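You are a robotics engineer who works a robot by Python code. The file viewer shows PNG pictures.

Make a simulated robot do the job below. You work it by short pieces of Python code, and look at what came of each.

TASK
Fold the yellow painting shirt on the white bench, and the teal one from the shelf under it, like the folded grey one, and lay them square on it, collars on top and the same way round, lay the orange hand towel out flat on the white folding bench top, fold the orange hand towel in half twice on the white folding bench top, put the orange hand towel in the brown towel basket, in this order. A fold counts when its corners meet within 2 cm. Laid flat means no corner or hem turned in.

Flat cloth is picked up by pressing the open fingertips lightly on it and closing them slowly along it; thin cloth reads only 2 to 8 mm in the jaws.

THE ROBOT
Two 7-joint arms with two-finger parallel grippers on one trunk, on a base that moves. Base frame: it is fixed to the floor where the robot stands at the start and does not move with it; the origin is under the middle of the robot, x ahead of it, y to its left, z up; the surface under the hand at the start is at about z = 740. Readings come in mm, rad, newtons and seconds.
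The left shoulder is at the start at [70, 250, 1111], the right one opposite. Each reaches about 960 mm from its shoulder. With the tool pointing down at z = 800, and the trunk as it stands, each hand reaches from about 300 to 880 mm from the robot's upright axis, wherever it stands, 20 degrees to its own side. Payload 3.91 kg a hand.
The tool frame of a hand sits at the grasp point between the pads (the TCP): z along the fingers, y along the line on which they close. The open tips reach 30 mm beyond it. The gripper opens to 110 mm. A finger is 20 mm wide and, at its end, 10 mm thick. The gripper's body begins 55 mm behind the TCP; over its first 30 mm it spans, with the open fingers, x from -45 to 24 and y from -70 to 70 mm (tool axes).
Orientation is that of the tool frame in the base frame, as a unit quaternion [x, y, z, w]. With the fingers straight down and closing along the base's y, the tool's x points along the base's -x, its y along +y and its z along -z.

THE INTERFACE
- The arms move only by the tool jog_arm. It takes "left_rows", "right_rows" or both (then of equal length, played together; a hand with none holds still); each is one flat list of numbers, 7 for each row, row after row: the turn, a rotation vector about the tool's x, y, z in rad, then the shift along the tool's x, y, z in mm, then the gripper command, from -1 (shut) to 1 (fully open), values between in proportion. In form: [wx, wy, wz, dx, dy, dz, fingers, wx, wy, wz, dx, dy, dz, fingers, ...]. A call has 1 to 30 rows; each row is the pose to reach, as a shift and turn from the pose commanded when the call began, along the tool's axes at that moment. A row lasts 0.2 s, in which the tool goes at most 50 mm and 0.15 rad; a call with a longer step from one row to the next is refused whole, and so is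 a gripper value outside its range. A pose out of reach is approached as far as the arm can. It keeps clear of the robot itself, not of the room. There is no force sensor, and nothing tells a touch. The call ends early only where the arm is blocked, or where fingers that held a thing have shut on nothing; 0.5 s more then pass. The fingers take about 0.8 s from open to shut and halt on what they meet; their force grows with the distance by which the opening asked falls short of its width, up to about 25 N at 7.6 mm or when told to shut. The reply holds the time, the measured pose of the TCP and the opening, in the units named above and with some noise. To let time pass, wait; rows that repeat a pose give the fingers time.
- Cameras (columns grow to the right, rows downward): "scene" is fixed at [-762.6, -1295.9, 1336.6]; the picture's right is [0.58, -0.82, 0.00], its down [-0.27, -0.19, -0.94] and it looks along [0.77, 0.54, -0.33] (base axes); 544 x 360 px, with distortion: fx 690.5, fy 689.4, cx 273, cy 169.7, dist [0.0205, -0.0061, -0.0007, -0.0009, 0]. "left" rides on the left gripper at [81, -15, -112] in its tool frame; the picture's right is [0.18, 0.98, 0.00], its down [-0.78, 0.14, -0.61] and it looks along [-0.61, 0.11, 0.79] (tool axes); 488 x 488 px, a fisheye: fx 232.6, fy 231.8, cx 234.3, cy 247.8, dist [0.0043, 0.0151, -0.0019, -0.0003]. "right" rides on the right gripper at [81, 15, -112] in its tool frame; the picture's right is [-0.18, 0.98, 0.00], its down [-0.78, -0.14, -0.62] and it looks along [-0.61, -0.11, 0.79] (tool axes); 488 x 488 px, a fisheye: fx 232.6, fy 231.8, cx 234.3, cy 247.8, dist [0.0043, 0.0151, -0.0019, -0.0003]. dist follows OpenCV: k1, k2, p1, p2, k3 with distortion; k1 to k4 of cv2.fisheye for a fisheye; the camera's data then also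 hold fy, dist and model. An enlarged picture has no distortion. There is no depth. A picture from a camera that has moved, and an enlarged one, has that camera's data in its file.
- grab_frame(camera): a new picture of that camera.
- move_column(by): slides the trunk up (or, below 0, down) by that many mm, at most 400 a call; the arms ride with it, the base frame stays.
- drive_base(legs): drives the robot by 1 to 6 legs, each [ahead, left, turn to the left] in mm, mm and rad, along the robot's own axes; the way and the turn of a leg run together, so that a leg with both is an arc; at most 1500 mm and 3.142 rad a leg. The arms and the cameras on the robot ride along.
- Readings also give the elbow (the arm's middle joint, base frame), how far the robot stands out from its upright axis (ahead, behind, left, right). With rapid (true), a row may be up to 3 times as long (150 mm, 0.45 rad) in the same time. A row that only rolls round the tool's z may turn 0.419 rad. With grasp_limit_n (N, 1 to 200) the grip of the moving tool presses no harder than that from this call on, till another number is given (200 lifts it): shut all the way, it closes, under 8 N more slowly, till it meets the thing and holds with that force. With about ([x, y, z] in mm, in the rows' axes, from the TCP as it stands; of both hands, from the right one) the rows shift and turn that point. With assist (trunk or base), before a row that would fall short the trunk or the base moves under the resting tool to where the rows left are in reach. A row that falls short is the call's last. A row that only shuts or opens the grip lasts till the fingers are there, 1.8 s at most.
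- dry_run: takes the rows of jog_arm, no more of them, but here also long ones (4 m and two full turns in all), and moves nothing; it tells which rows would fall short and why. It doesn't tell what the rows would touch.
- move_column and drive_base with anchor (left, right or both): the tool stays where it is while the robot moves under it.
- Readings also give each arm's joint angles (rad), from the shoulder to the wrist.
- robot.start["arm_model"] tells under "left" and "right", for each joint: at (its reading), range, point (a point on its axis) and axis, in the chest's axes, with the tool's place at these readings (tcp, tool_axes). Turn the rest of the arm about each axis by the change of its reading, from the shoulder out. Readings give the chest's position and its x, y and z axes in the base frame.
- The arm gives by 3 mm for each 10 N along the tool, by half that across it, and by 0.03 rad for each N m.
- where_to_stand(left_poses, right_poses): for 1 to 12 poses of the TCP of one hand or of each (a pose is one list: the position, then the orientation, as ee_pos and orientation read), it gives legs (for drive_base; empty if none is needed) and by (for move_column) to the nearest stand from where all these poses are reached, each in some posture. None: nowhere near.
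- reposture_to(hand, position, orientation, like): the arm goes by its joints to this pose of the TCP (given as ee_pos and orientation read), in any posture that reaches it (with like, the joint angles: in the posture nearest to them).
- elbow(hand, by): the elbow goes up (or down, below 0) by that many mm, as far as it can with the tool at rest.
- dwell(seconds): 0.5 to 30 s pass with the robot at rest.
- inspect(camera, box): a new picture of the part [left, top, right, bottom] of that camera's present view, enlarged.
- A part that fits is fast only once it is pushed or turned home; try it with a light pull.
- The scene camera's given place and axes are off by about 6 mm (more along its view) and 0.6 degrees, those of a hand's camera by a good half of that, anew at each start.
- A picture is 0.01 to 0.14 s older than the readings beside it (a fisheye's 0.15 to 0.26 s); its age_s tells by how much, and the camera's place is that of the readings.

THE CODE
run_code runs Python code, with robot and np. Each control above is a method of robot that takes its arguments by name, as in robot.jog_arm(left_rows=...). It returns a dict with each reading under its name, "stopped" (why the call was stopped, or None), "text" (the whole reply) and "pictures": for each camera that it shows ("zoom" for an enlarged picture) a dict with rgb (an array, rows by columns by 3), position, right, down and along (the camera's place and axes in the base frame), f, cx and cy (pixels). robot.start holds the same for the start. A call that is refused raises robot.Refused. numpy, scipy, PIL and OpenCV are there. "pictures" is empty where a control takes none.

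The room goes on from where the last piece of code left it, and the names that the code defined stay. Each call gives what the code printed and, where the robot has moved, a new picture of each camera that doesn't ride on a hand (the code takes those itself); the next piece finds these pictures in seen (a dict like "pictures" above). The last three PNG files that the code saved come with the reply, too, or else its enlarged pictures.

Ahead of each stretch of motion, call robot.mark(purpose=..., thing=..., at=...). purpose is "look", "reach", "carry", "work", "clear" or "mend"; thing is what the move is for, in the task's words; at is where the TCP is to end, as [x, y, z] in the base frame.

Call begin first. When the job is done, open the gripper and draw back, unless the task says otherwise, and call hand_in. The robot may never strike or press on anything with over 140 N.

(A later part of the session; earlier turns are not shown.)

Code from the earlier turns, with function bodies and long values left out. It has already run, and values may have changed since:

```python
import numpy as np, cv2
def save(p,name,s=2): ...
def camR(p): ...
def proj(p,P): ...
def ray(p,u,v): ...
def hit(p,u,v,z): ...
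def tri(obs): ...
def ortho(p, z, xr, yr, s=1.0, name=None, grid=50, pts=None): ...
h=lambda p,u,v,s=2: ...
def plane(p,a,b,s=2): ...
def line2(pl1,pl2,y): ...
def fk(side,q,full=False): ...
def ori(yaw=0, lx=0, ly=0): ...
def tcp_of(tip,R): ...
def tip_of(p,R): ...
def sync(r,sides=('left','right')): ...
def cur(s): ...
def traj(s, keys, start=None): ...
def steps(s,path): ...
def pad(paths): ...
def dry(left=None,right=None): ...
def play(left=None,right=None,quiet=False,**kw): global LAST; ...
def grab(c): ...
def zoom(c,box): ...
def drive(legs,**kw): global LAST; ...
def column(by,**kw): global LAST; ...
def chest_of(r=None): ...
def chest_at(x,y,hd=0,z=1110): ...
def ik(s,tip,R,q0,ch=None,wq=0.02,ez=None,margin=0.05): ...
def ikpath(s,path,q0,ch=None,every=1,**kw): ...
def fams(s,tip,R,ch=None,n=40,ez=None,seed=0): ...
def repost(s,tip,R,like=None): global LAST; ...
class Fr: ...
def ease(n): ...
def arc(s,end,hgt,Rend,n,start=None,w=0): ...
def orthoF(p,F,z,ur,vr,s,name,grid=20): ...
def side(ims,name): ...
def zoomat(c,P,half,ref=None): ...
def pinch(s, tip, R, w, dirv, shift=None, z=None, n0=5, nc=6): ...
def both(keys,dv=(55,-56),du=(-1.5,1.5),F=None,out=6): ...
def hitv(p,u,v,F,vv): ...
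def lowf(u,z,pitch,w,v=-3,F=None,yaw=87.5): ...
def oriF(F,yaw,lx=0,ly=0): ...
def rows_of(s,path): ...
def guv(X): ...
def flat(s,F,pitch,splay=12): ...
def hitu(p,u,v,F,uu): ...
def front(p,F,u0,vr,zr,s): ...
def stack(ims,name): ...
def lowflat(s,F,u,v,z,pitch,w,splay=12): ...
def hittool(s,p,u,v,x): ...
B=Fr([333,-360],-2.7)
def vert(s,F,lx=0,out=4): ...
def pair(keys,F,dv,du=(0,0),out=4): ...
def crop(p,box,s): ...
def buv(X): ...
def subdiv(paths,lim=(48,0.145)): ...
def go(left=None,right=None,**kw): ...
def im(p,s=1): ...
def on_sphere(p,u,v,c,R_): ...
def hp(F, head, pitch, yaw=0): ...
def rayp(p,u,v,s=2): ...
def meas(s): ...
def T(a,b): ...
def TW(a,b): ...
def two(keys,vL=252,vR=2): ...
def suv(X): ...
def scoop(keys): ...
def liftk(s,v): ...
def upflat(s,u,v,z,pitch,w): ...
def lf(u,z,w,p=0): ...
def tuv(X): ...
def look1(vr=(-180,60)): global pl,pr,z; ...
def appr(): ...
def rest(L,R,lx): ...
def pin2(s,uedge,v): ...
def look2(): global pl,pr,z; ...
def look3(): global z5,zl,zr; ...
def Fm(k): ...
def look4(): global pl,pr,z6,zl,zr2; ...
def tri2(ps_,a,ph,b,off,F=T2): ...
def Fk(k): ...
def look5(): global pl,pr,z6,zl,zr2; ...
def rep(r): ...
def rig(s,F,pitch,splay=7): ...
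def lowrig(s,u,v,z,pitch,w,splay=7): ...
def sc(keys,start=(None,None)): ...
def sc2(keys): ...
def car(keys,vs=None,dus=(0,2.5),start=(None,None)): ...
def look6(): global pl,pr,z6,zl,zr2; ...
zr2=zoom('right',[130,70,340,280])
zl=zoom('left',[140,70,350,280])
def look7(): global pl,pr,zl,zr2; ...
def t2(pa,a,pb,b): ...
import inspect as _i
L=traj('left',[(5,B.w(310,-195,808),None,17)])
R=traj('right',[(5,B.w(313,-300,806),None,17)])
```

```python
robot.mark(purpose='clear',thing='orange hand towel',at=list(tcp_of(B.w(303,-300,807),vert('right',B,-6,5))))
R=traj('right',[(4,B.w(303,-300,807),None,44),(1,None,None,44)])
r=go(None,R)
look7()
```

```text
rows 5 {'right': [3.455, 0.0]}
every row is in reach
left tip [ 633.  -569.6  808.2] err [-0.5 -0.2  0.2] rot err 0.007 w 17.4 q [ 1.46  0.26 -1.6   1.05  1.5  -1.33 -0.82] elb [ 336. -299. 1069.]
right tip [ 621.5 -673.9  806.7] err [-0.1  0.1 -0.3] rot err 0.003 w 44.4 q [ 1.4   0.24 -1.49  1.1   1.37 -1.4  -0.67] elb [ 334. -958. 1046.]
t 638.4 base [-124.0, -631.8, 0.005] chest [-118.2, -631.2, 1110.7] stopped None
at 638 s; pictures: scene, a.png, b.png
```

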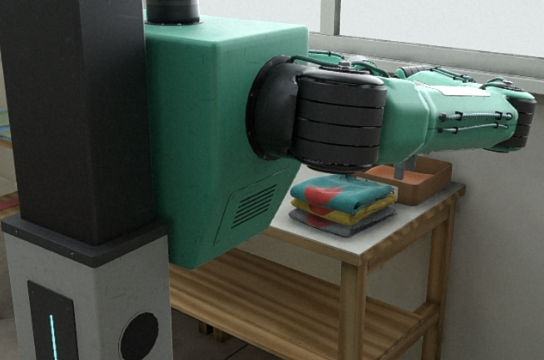

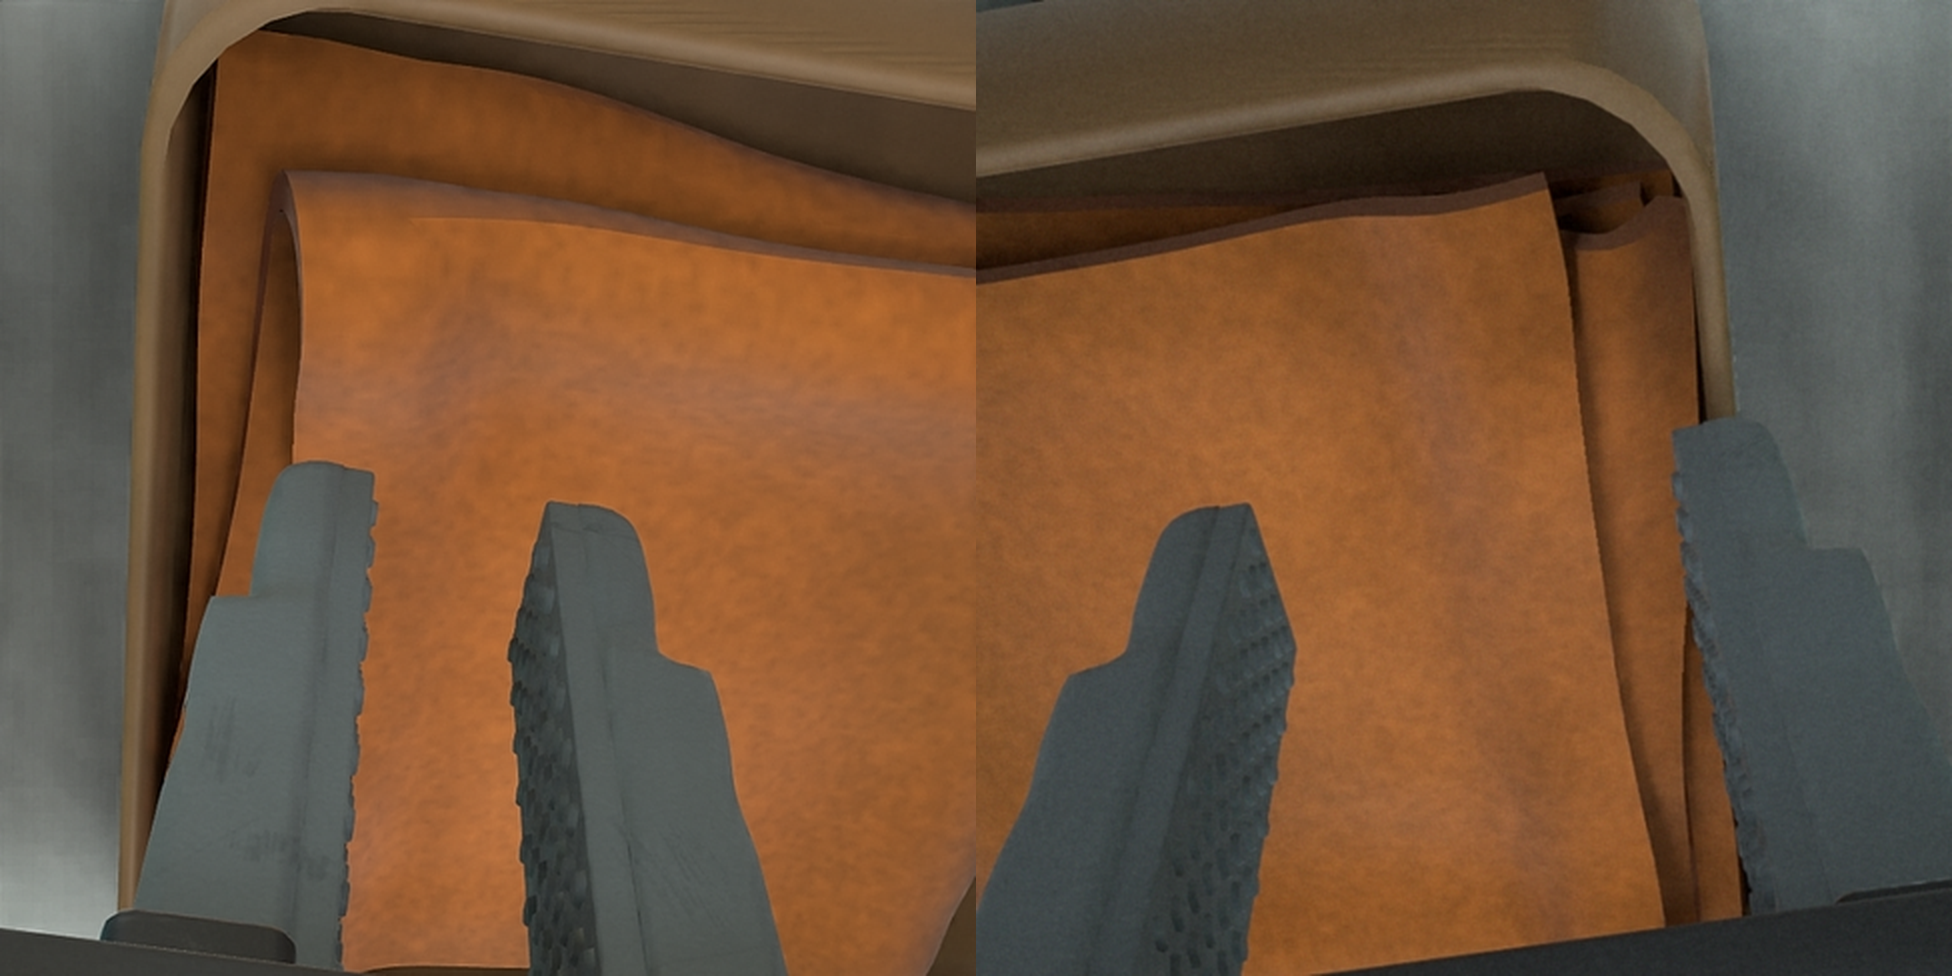

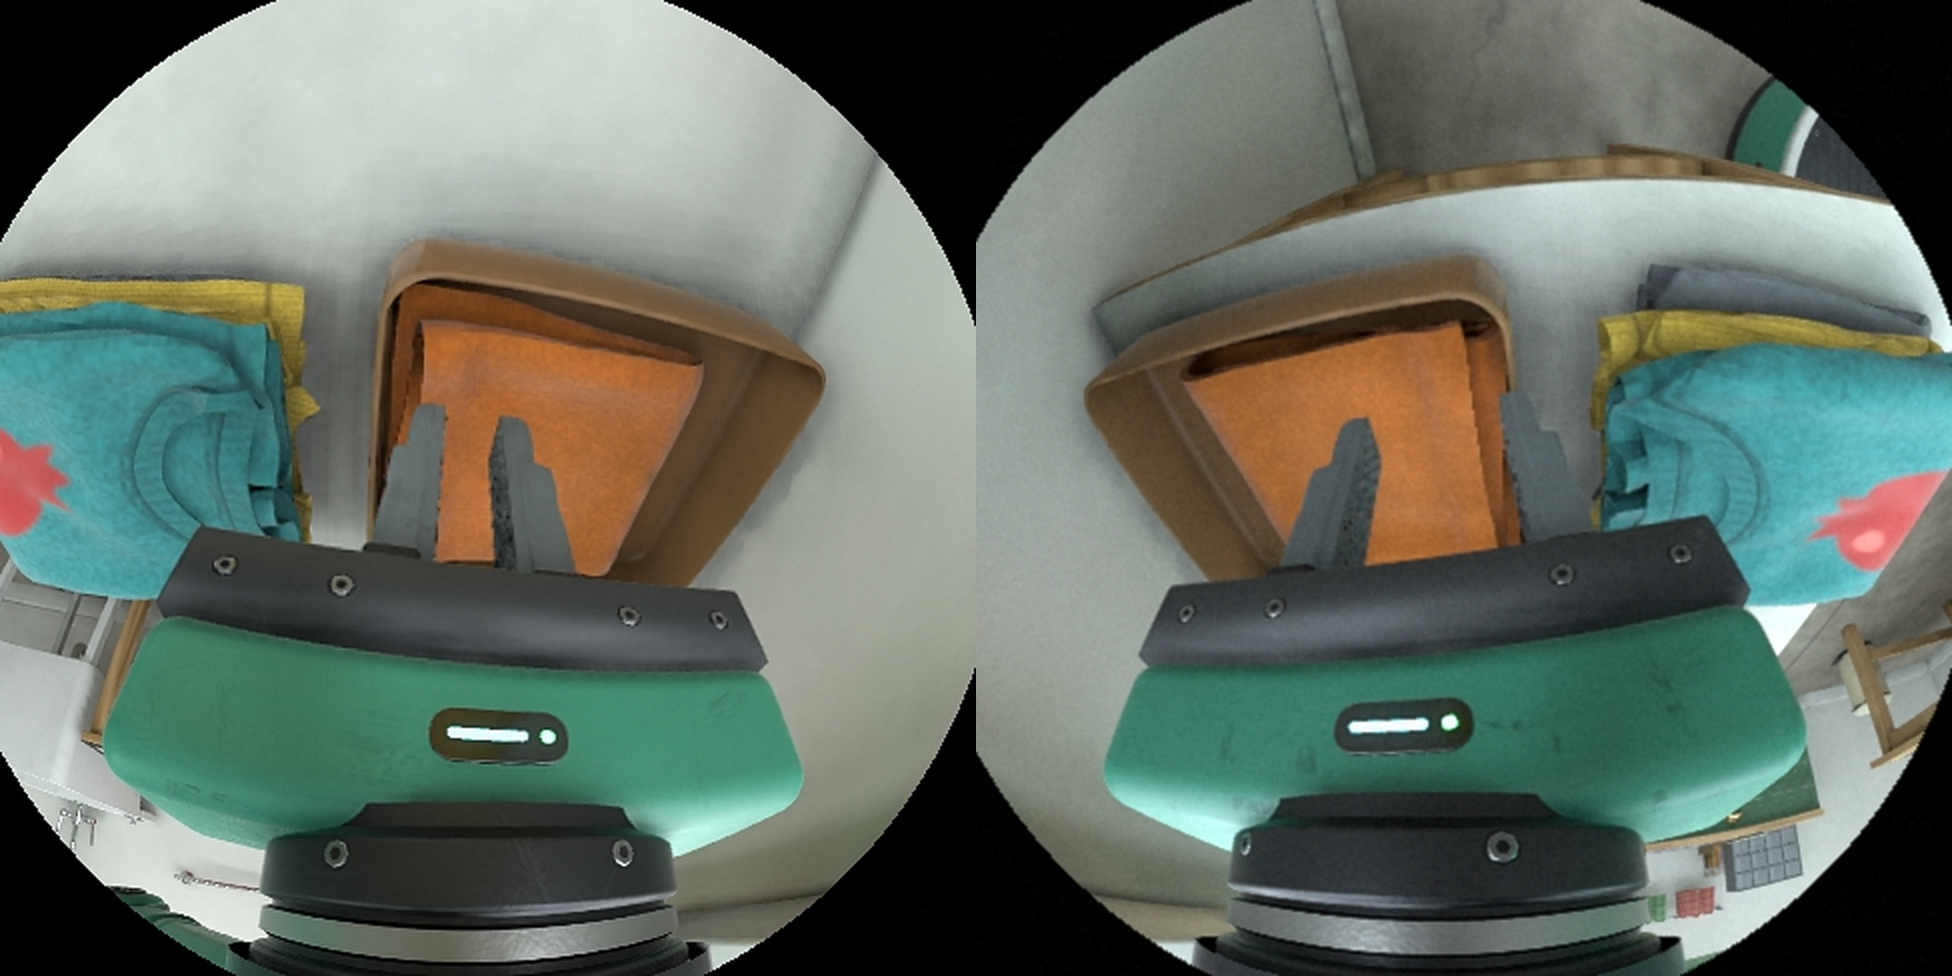

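```python
zA=zoom('right',[225,150,305,230]); zB=zoom('left',[175,140,255,220])
side([im(zB,2),im(zA,2)],'a.png')
print(zA['rgb'].shape, zA['f'])
o1=orthoF(zr2,B,765,(270,400),(-345,-240),6,None,10); o2=orthoF(zl,B,765,(270,400),(-240,-135),6,None,10)
side([o2,o1],'b.png')
print(B.uv(zA['position']),zA['position'][2],B.uv(zB['position']),zB['position'][2])
```

```text
(488, 488, 3) 1263.5
[ 274.60827449 -392.80023623] 938.2 [ 281.0872941  -101.37151029] 941.4
at 638 s; pictures: a.png, b.png
```

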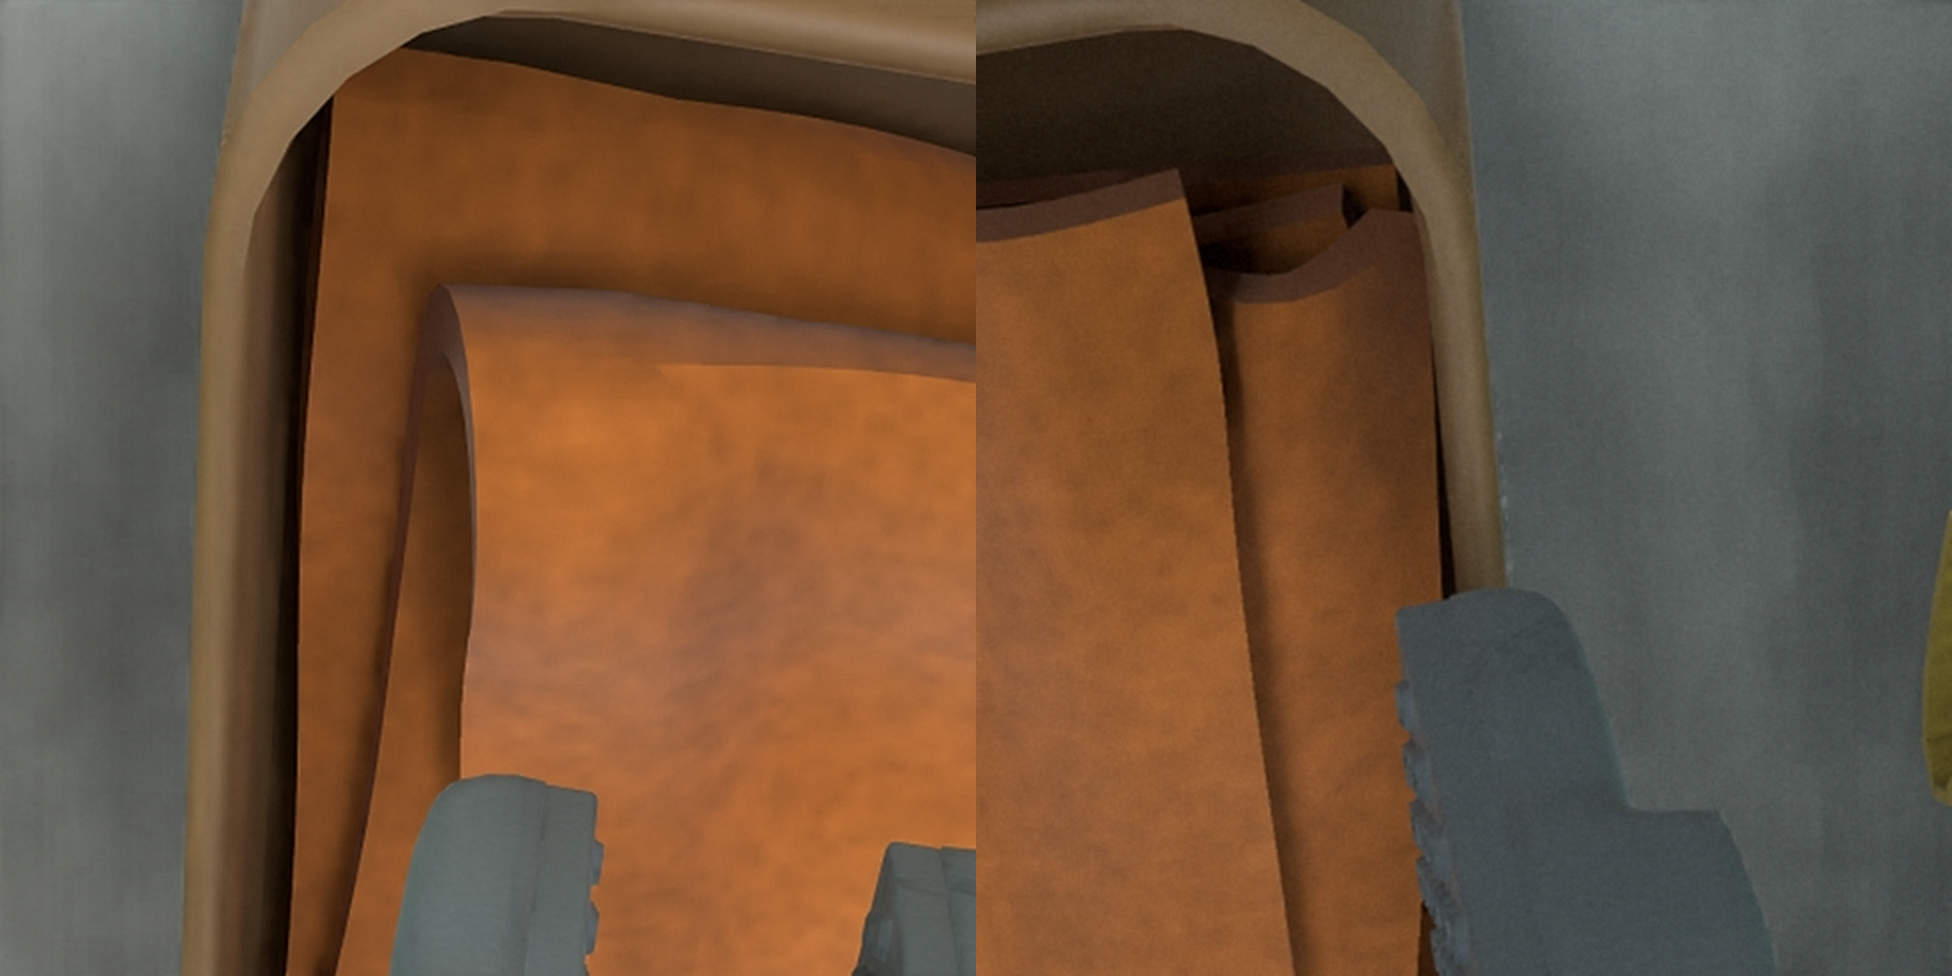

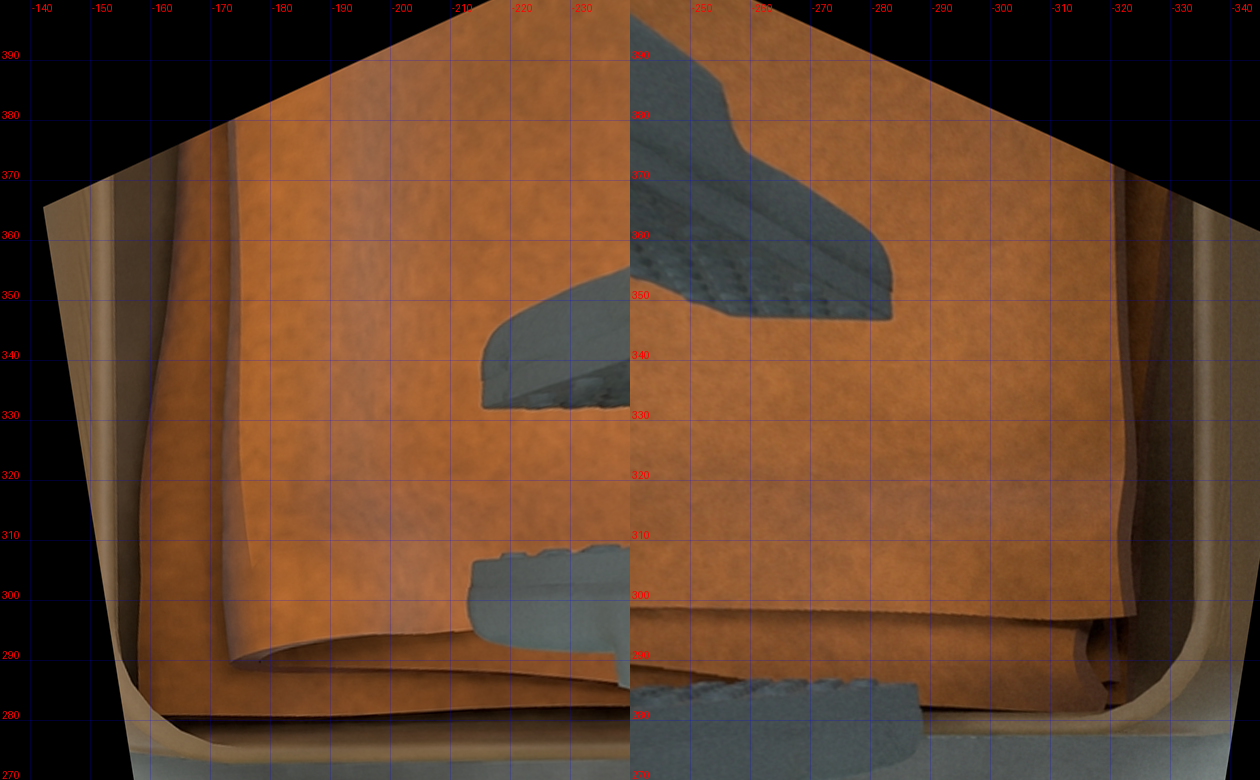

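```python
zA0,zB0=zA,zB
robot.mark(purpose='clear',thing='orange hand towel',at=list(tcp_of(B.w(310,-305,880),vert('right',B,-6,5))))
L=traj('left',[(6,B.w(310,-190,880),None,90)])
R=traj('right',[(6,B.w(310,-305,880),None,90)])
r=go(L,R)
pl=grab('left'); pr=grab('right'); side([im(pl,2),im(pr,2)],'b.png')
def zat(c,p,P,h=40):
    uv=proj(p,np.array(P)); u,v=[int(round(x)) for x in np.ravel(uv)]
    return zoom(c,[u-h,v-h,u+h,v+h])
zA1=zat('left',pl,B.w(295,-318,762),30); zA2=zat('right',pr,B.w(295,-318,762),30)
zB1=zat('left',pl,B.w(290,-170,762),30); zB2=zat('right',pr,B.w(290,-170,762),30)
side([im(zA1,2),im(zA2,2)],'a.png'); side([im(zB1,2),im(zB2,2)],'c.png')
```

```text
rows 6 {'left': [17.375, 0.0], 'right': [17.696, 0.0]}
every row is in reach
left tip [ 632.7 -564.6  880.6] err [-1.  -0.2  0.6] rot err 0.004 w 90.3 q [ 1.55  0.28 -1.55  1.09  1.53 -1.44 -0.81] elb [ 336. -290. 1102.]
right tip [ 628.  -679.1  880.1] err [-0.3  0.2  0.1] rot err 0.004 w 90.3 q [ 1.5   0.25 -1.45  1.1   1.44 -1.49 -0.68] elb [ 338. -960. 1084.]
t 640.1 base [-124.0, -631.8, 0.005] chest [-118.3, -631.2, 1110.9] stopped None
at 640 s; pictures: scene, b.png, a.png, c.png
```

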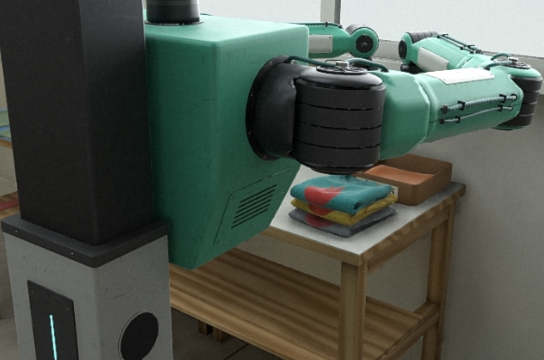

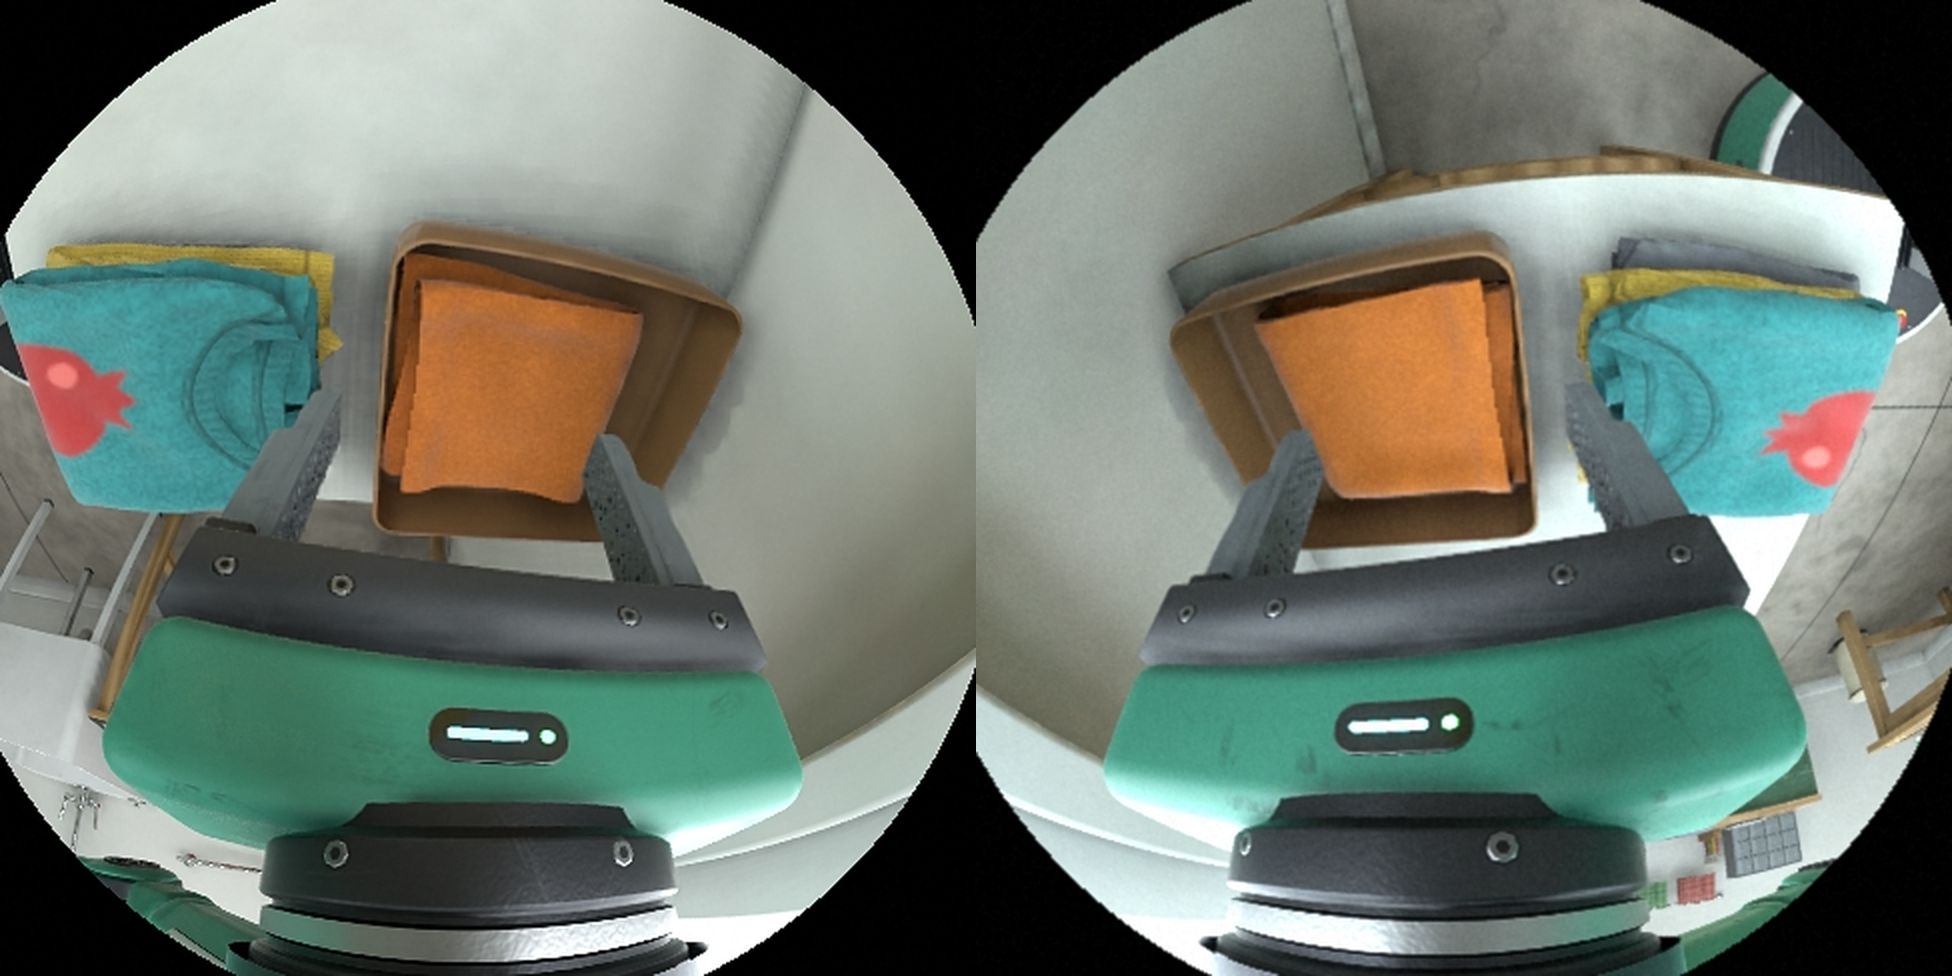

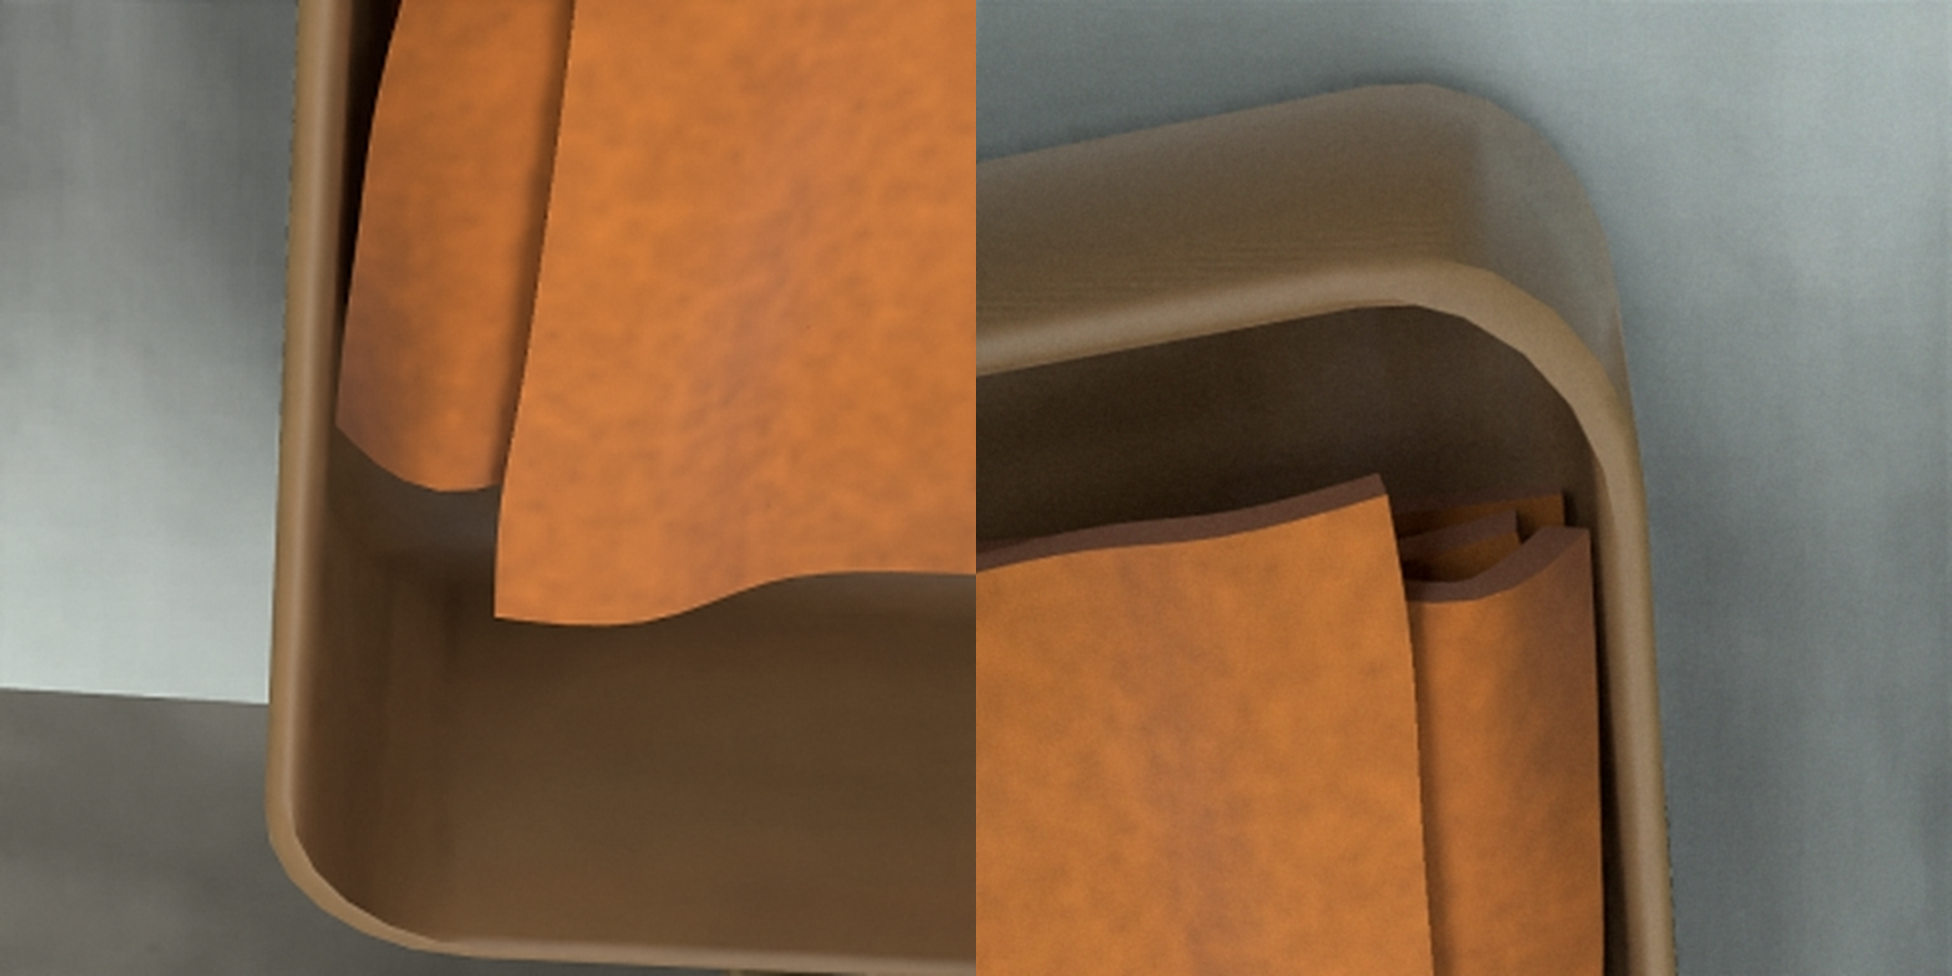

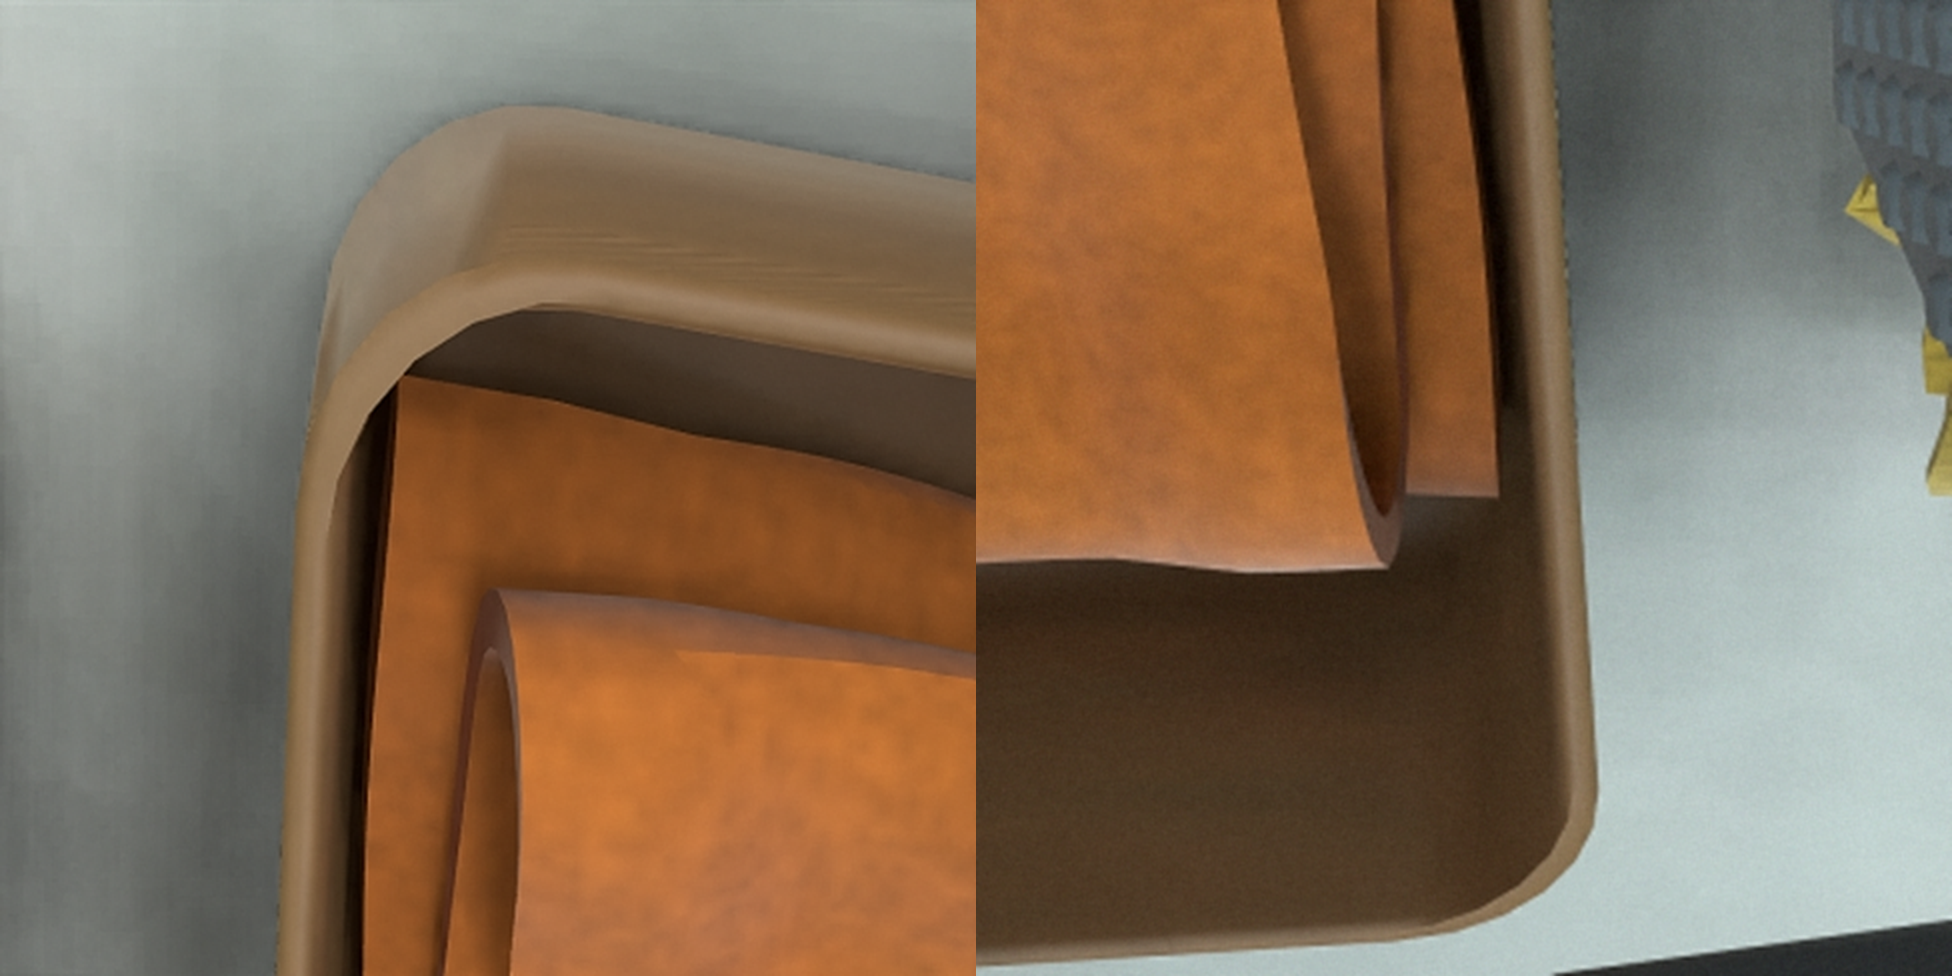

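```python
print('L4 top', t2(zA1,(495,616),zA2,(1389-976,494)))
print('L3 top', t2(zA1,(338,427),zA2,(1589-976,529)))
print('L4 top (same cam)', t2(zA0,(1186-976,199),zA2,(1389-976,494)))
print('L2 top (same cam)', t2(zA0,(1343-976,213),zA2,(1518-976,530)))
print('rim corner', t2(zA1,(345,905),zA2,(1540-976,372)))
for nm,px,zs in (('L1 top',(1563,494),(748,751,754)),('L2 top',(1518,530),(754,757,760)),('L3 top',(1589,529),(758,762,766)),('L4 top',(1389,494),(768,772,776)),('L4 bot',(1379,474),(764,768,772))):
    print(nm,[ (z,np.round(B.uv(hit(zA2,(px[0]-976)/2,px[1]/2,z)),1).tolist()) for z in zs])
print('top tube',t2(zB1,(497,590),zB2,(1390-976,568)))
print('low tube',t2(zB1,(400,376),zB2,(1498-976,497)))
for z in (752,758,764): print(z,B.uv(hit(zB1,200,188,z)))
for z in (766,772,778): print(z,B.uv(hit(zB1,248.5,295,z)))
o1=orthoF(pr,B,768,(260,490),(-360,-130),4,None,20); o2=orthoF(pl,B,768,(260,490),(-360,-130),4,None,20)
side([o2,o1],'b.png')
```

```text
L4 top (array([ 296.3, -324.5,  771.4]), array([1.5, 1.5]))
L3 top (array([ 281.3, -315.2,  757.8]), array([1.7, 1.7]))
L4 top (same cam) (array([ 297.8, -321.9,  763.9]), array([0.5, 0.5]))
L2 top (same cam) (array([ 288.3, -312.9,  748.7]), array([0.6, 0.6]))
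rim corner (array([ 284.2, -337.8,  795.5]), array([1.1, 1.1]))
L1 top [(748, [285.0, -315.1]), (751, [284.9, -316.0]), (754, [284.9, -317.0])]
L2 top [(754, [288.8, -314.8]), (757, [288.7, -315.7]), (760, [288.6, -316.7])]
L3 top [(758, [283.0, -315.2]), (762, [283.0, -316.5]), (766, [283.0, -317.8])]
L4 top [(768, [298.0, -323.4]), (772, [297.8, -324.6]), (776, [297.5, -325.9])]
L4 bot [(764, [298.9, -323.8]), (768, [298.6, -325.0]), (772, [298.3, -326.2])]
top tube (array([ 292.5, -171.1,  771.5]), array([3.2, 3.2]))
low tube (array([ 283.3, -161.7,  753. ]), array([2.7, 2.7]))
752 [ 280.64258799 -161.92843245]
758 [ 280.62045876 -160.43941988]
764 [ 280.59832953 -158.95040731]
766 [ 289.5637966  -172.69483005]
772 [ 289.32449488 -170.86114397]
778 [ 289.08519316 -169.02745789]
at 640 s; pictures: b.png
```

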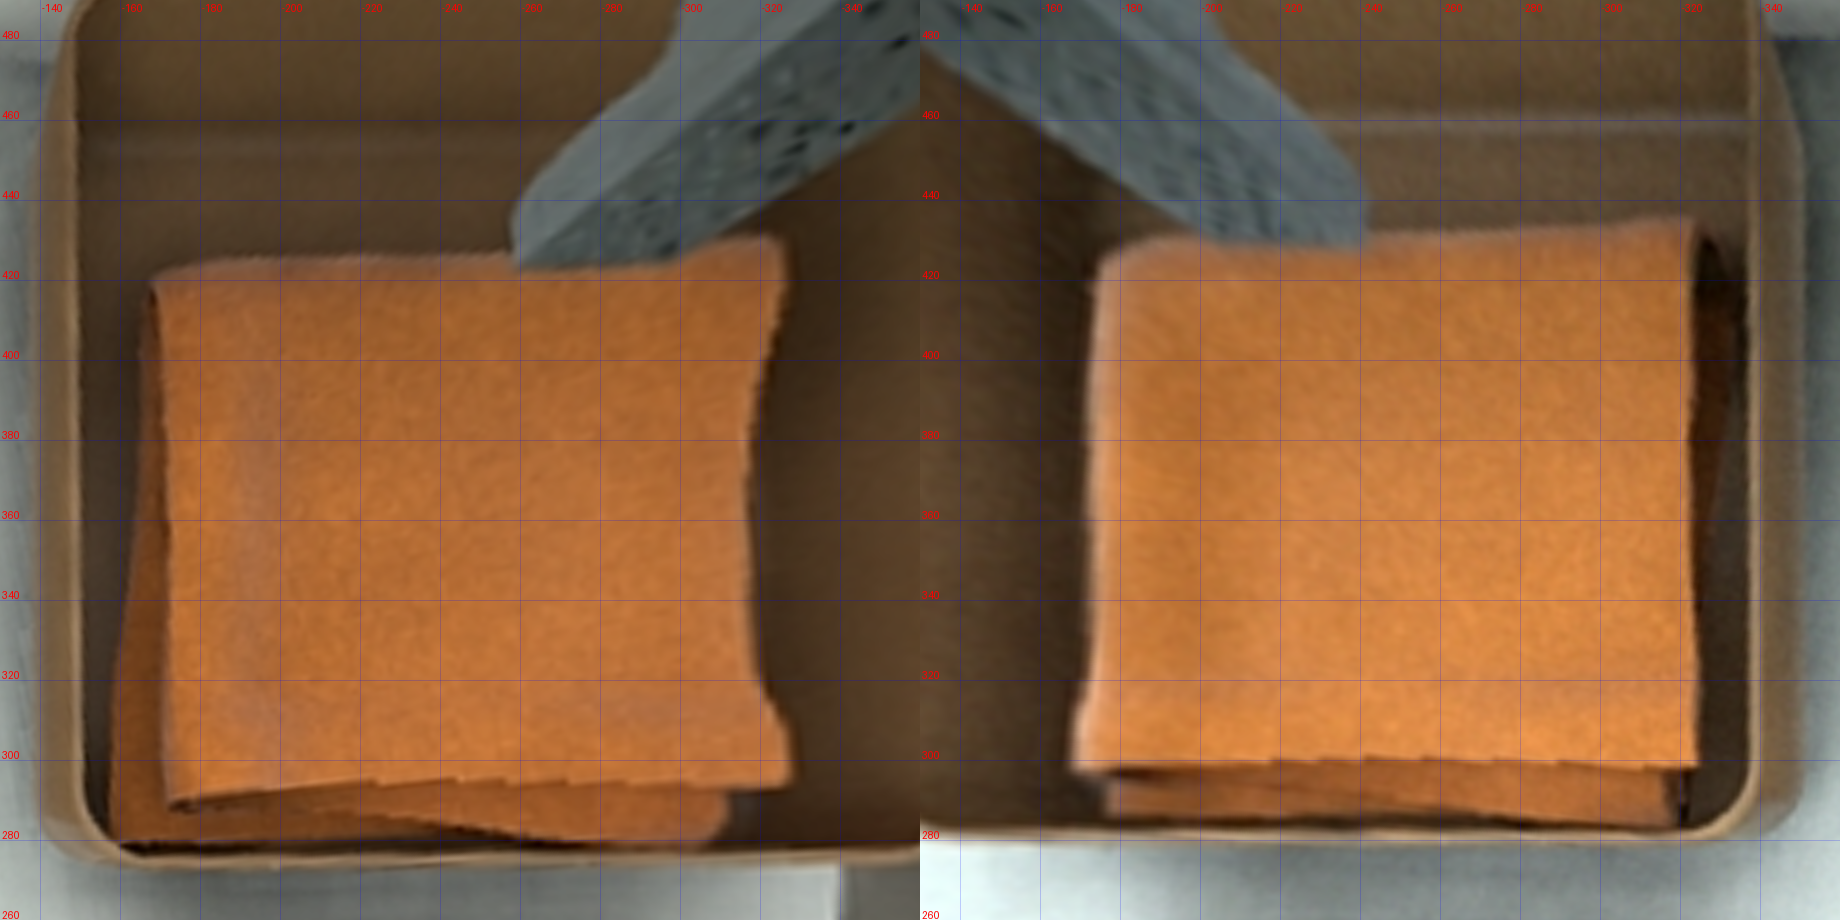

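```python
robot.mark(purpose='clear',thing='brown towel basket',at=list(tcp_of(B.w(150,-325,970),vert('right',B,-6,5))))
L=traj('left',[(8,B.w(150,-165,970),None,110)])
R=traj('right',[(8,B.w(150,-325,970),None,110)])
r=go(L,R)
pl=grab('left'); pr=grab('right'); side([im(pl,2),im(pr,2)],'b.png')
z1=zat('left',pl,B.w(140,-245,800),95); z2=zat('right',pr,B.w(140,-245,800),95)
side([im(z1,2),im(z2,2)],'a.png')
zs=zoom('scene',[280,130,470,255]); save(zs,'c.png',2)
```

```text
rows 8 {'left': [34.014, 0.0], 'right': [33.903, 0.0]}
every row is in reach
left tip [ 474.3 -531.4  970.8] err [-0.7  0.5  0.8] rot err 0.004 w 110.1 q [ 1.68  0.58 -1.51  1.75  1.63 -1.55 -0.44] elb [ 289. -179. 1152.]
right tip [ 467.  -691.1  969.6] err [-0.5  0.6 -0.4] rot err 0.002 w 110.1 q [ 1.59  0.49 -1.39  1.74  1.54 -1.64 -0.27] elb [  309. -1050.  1121.]
t 642.1 base [-124.0, -631.8, 0.005] chest [-118.9, -630.8, 1110.8] stopped None
at 642 s; pictures: scene, b.png, a.png, c.png
```

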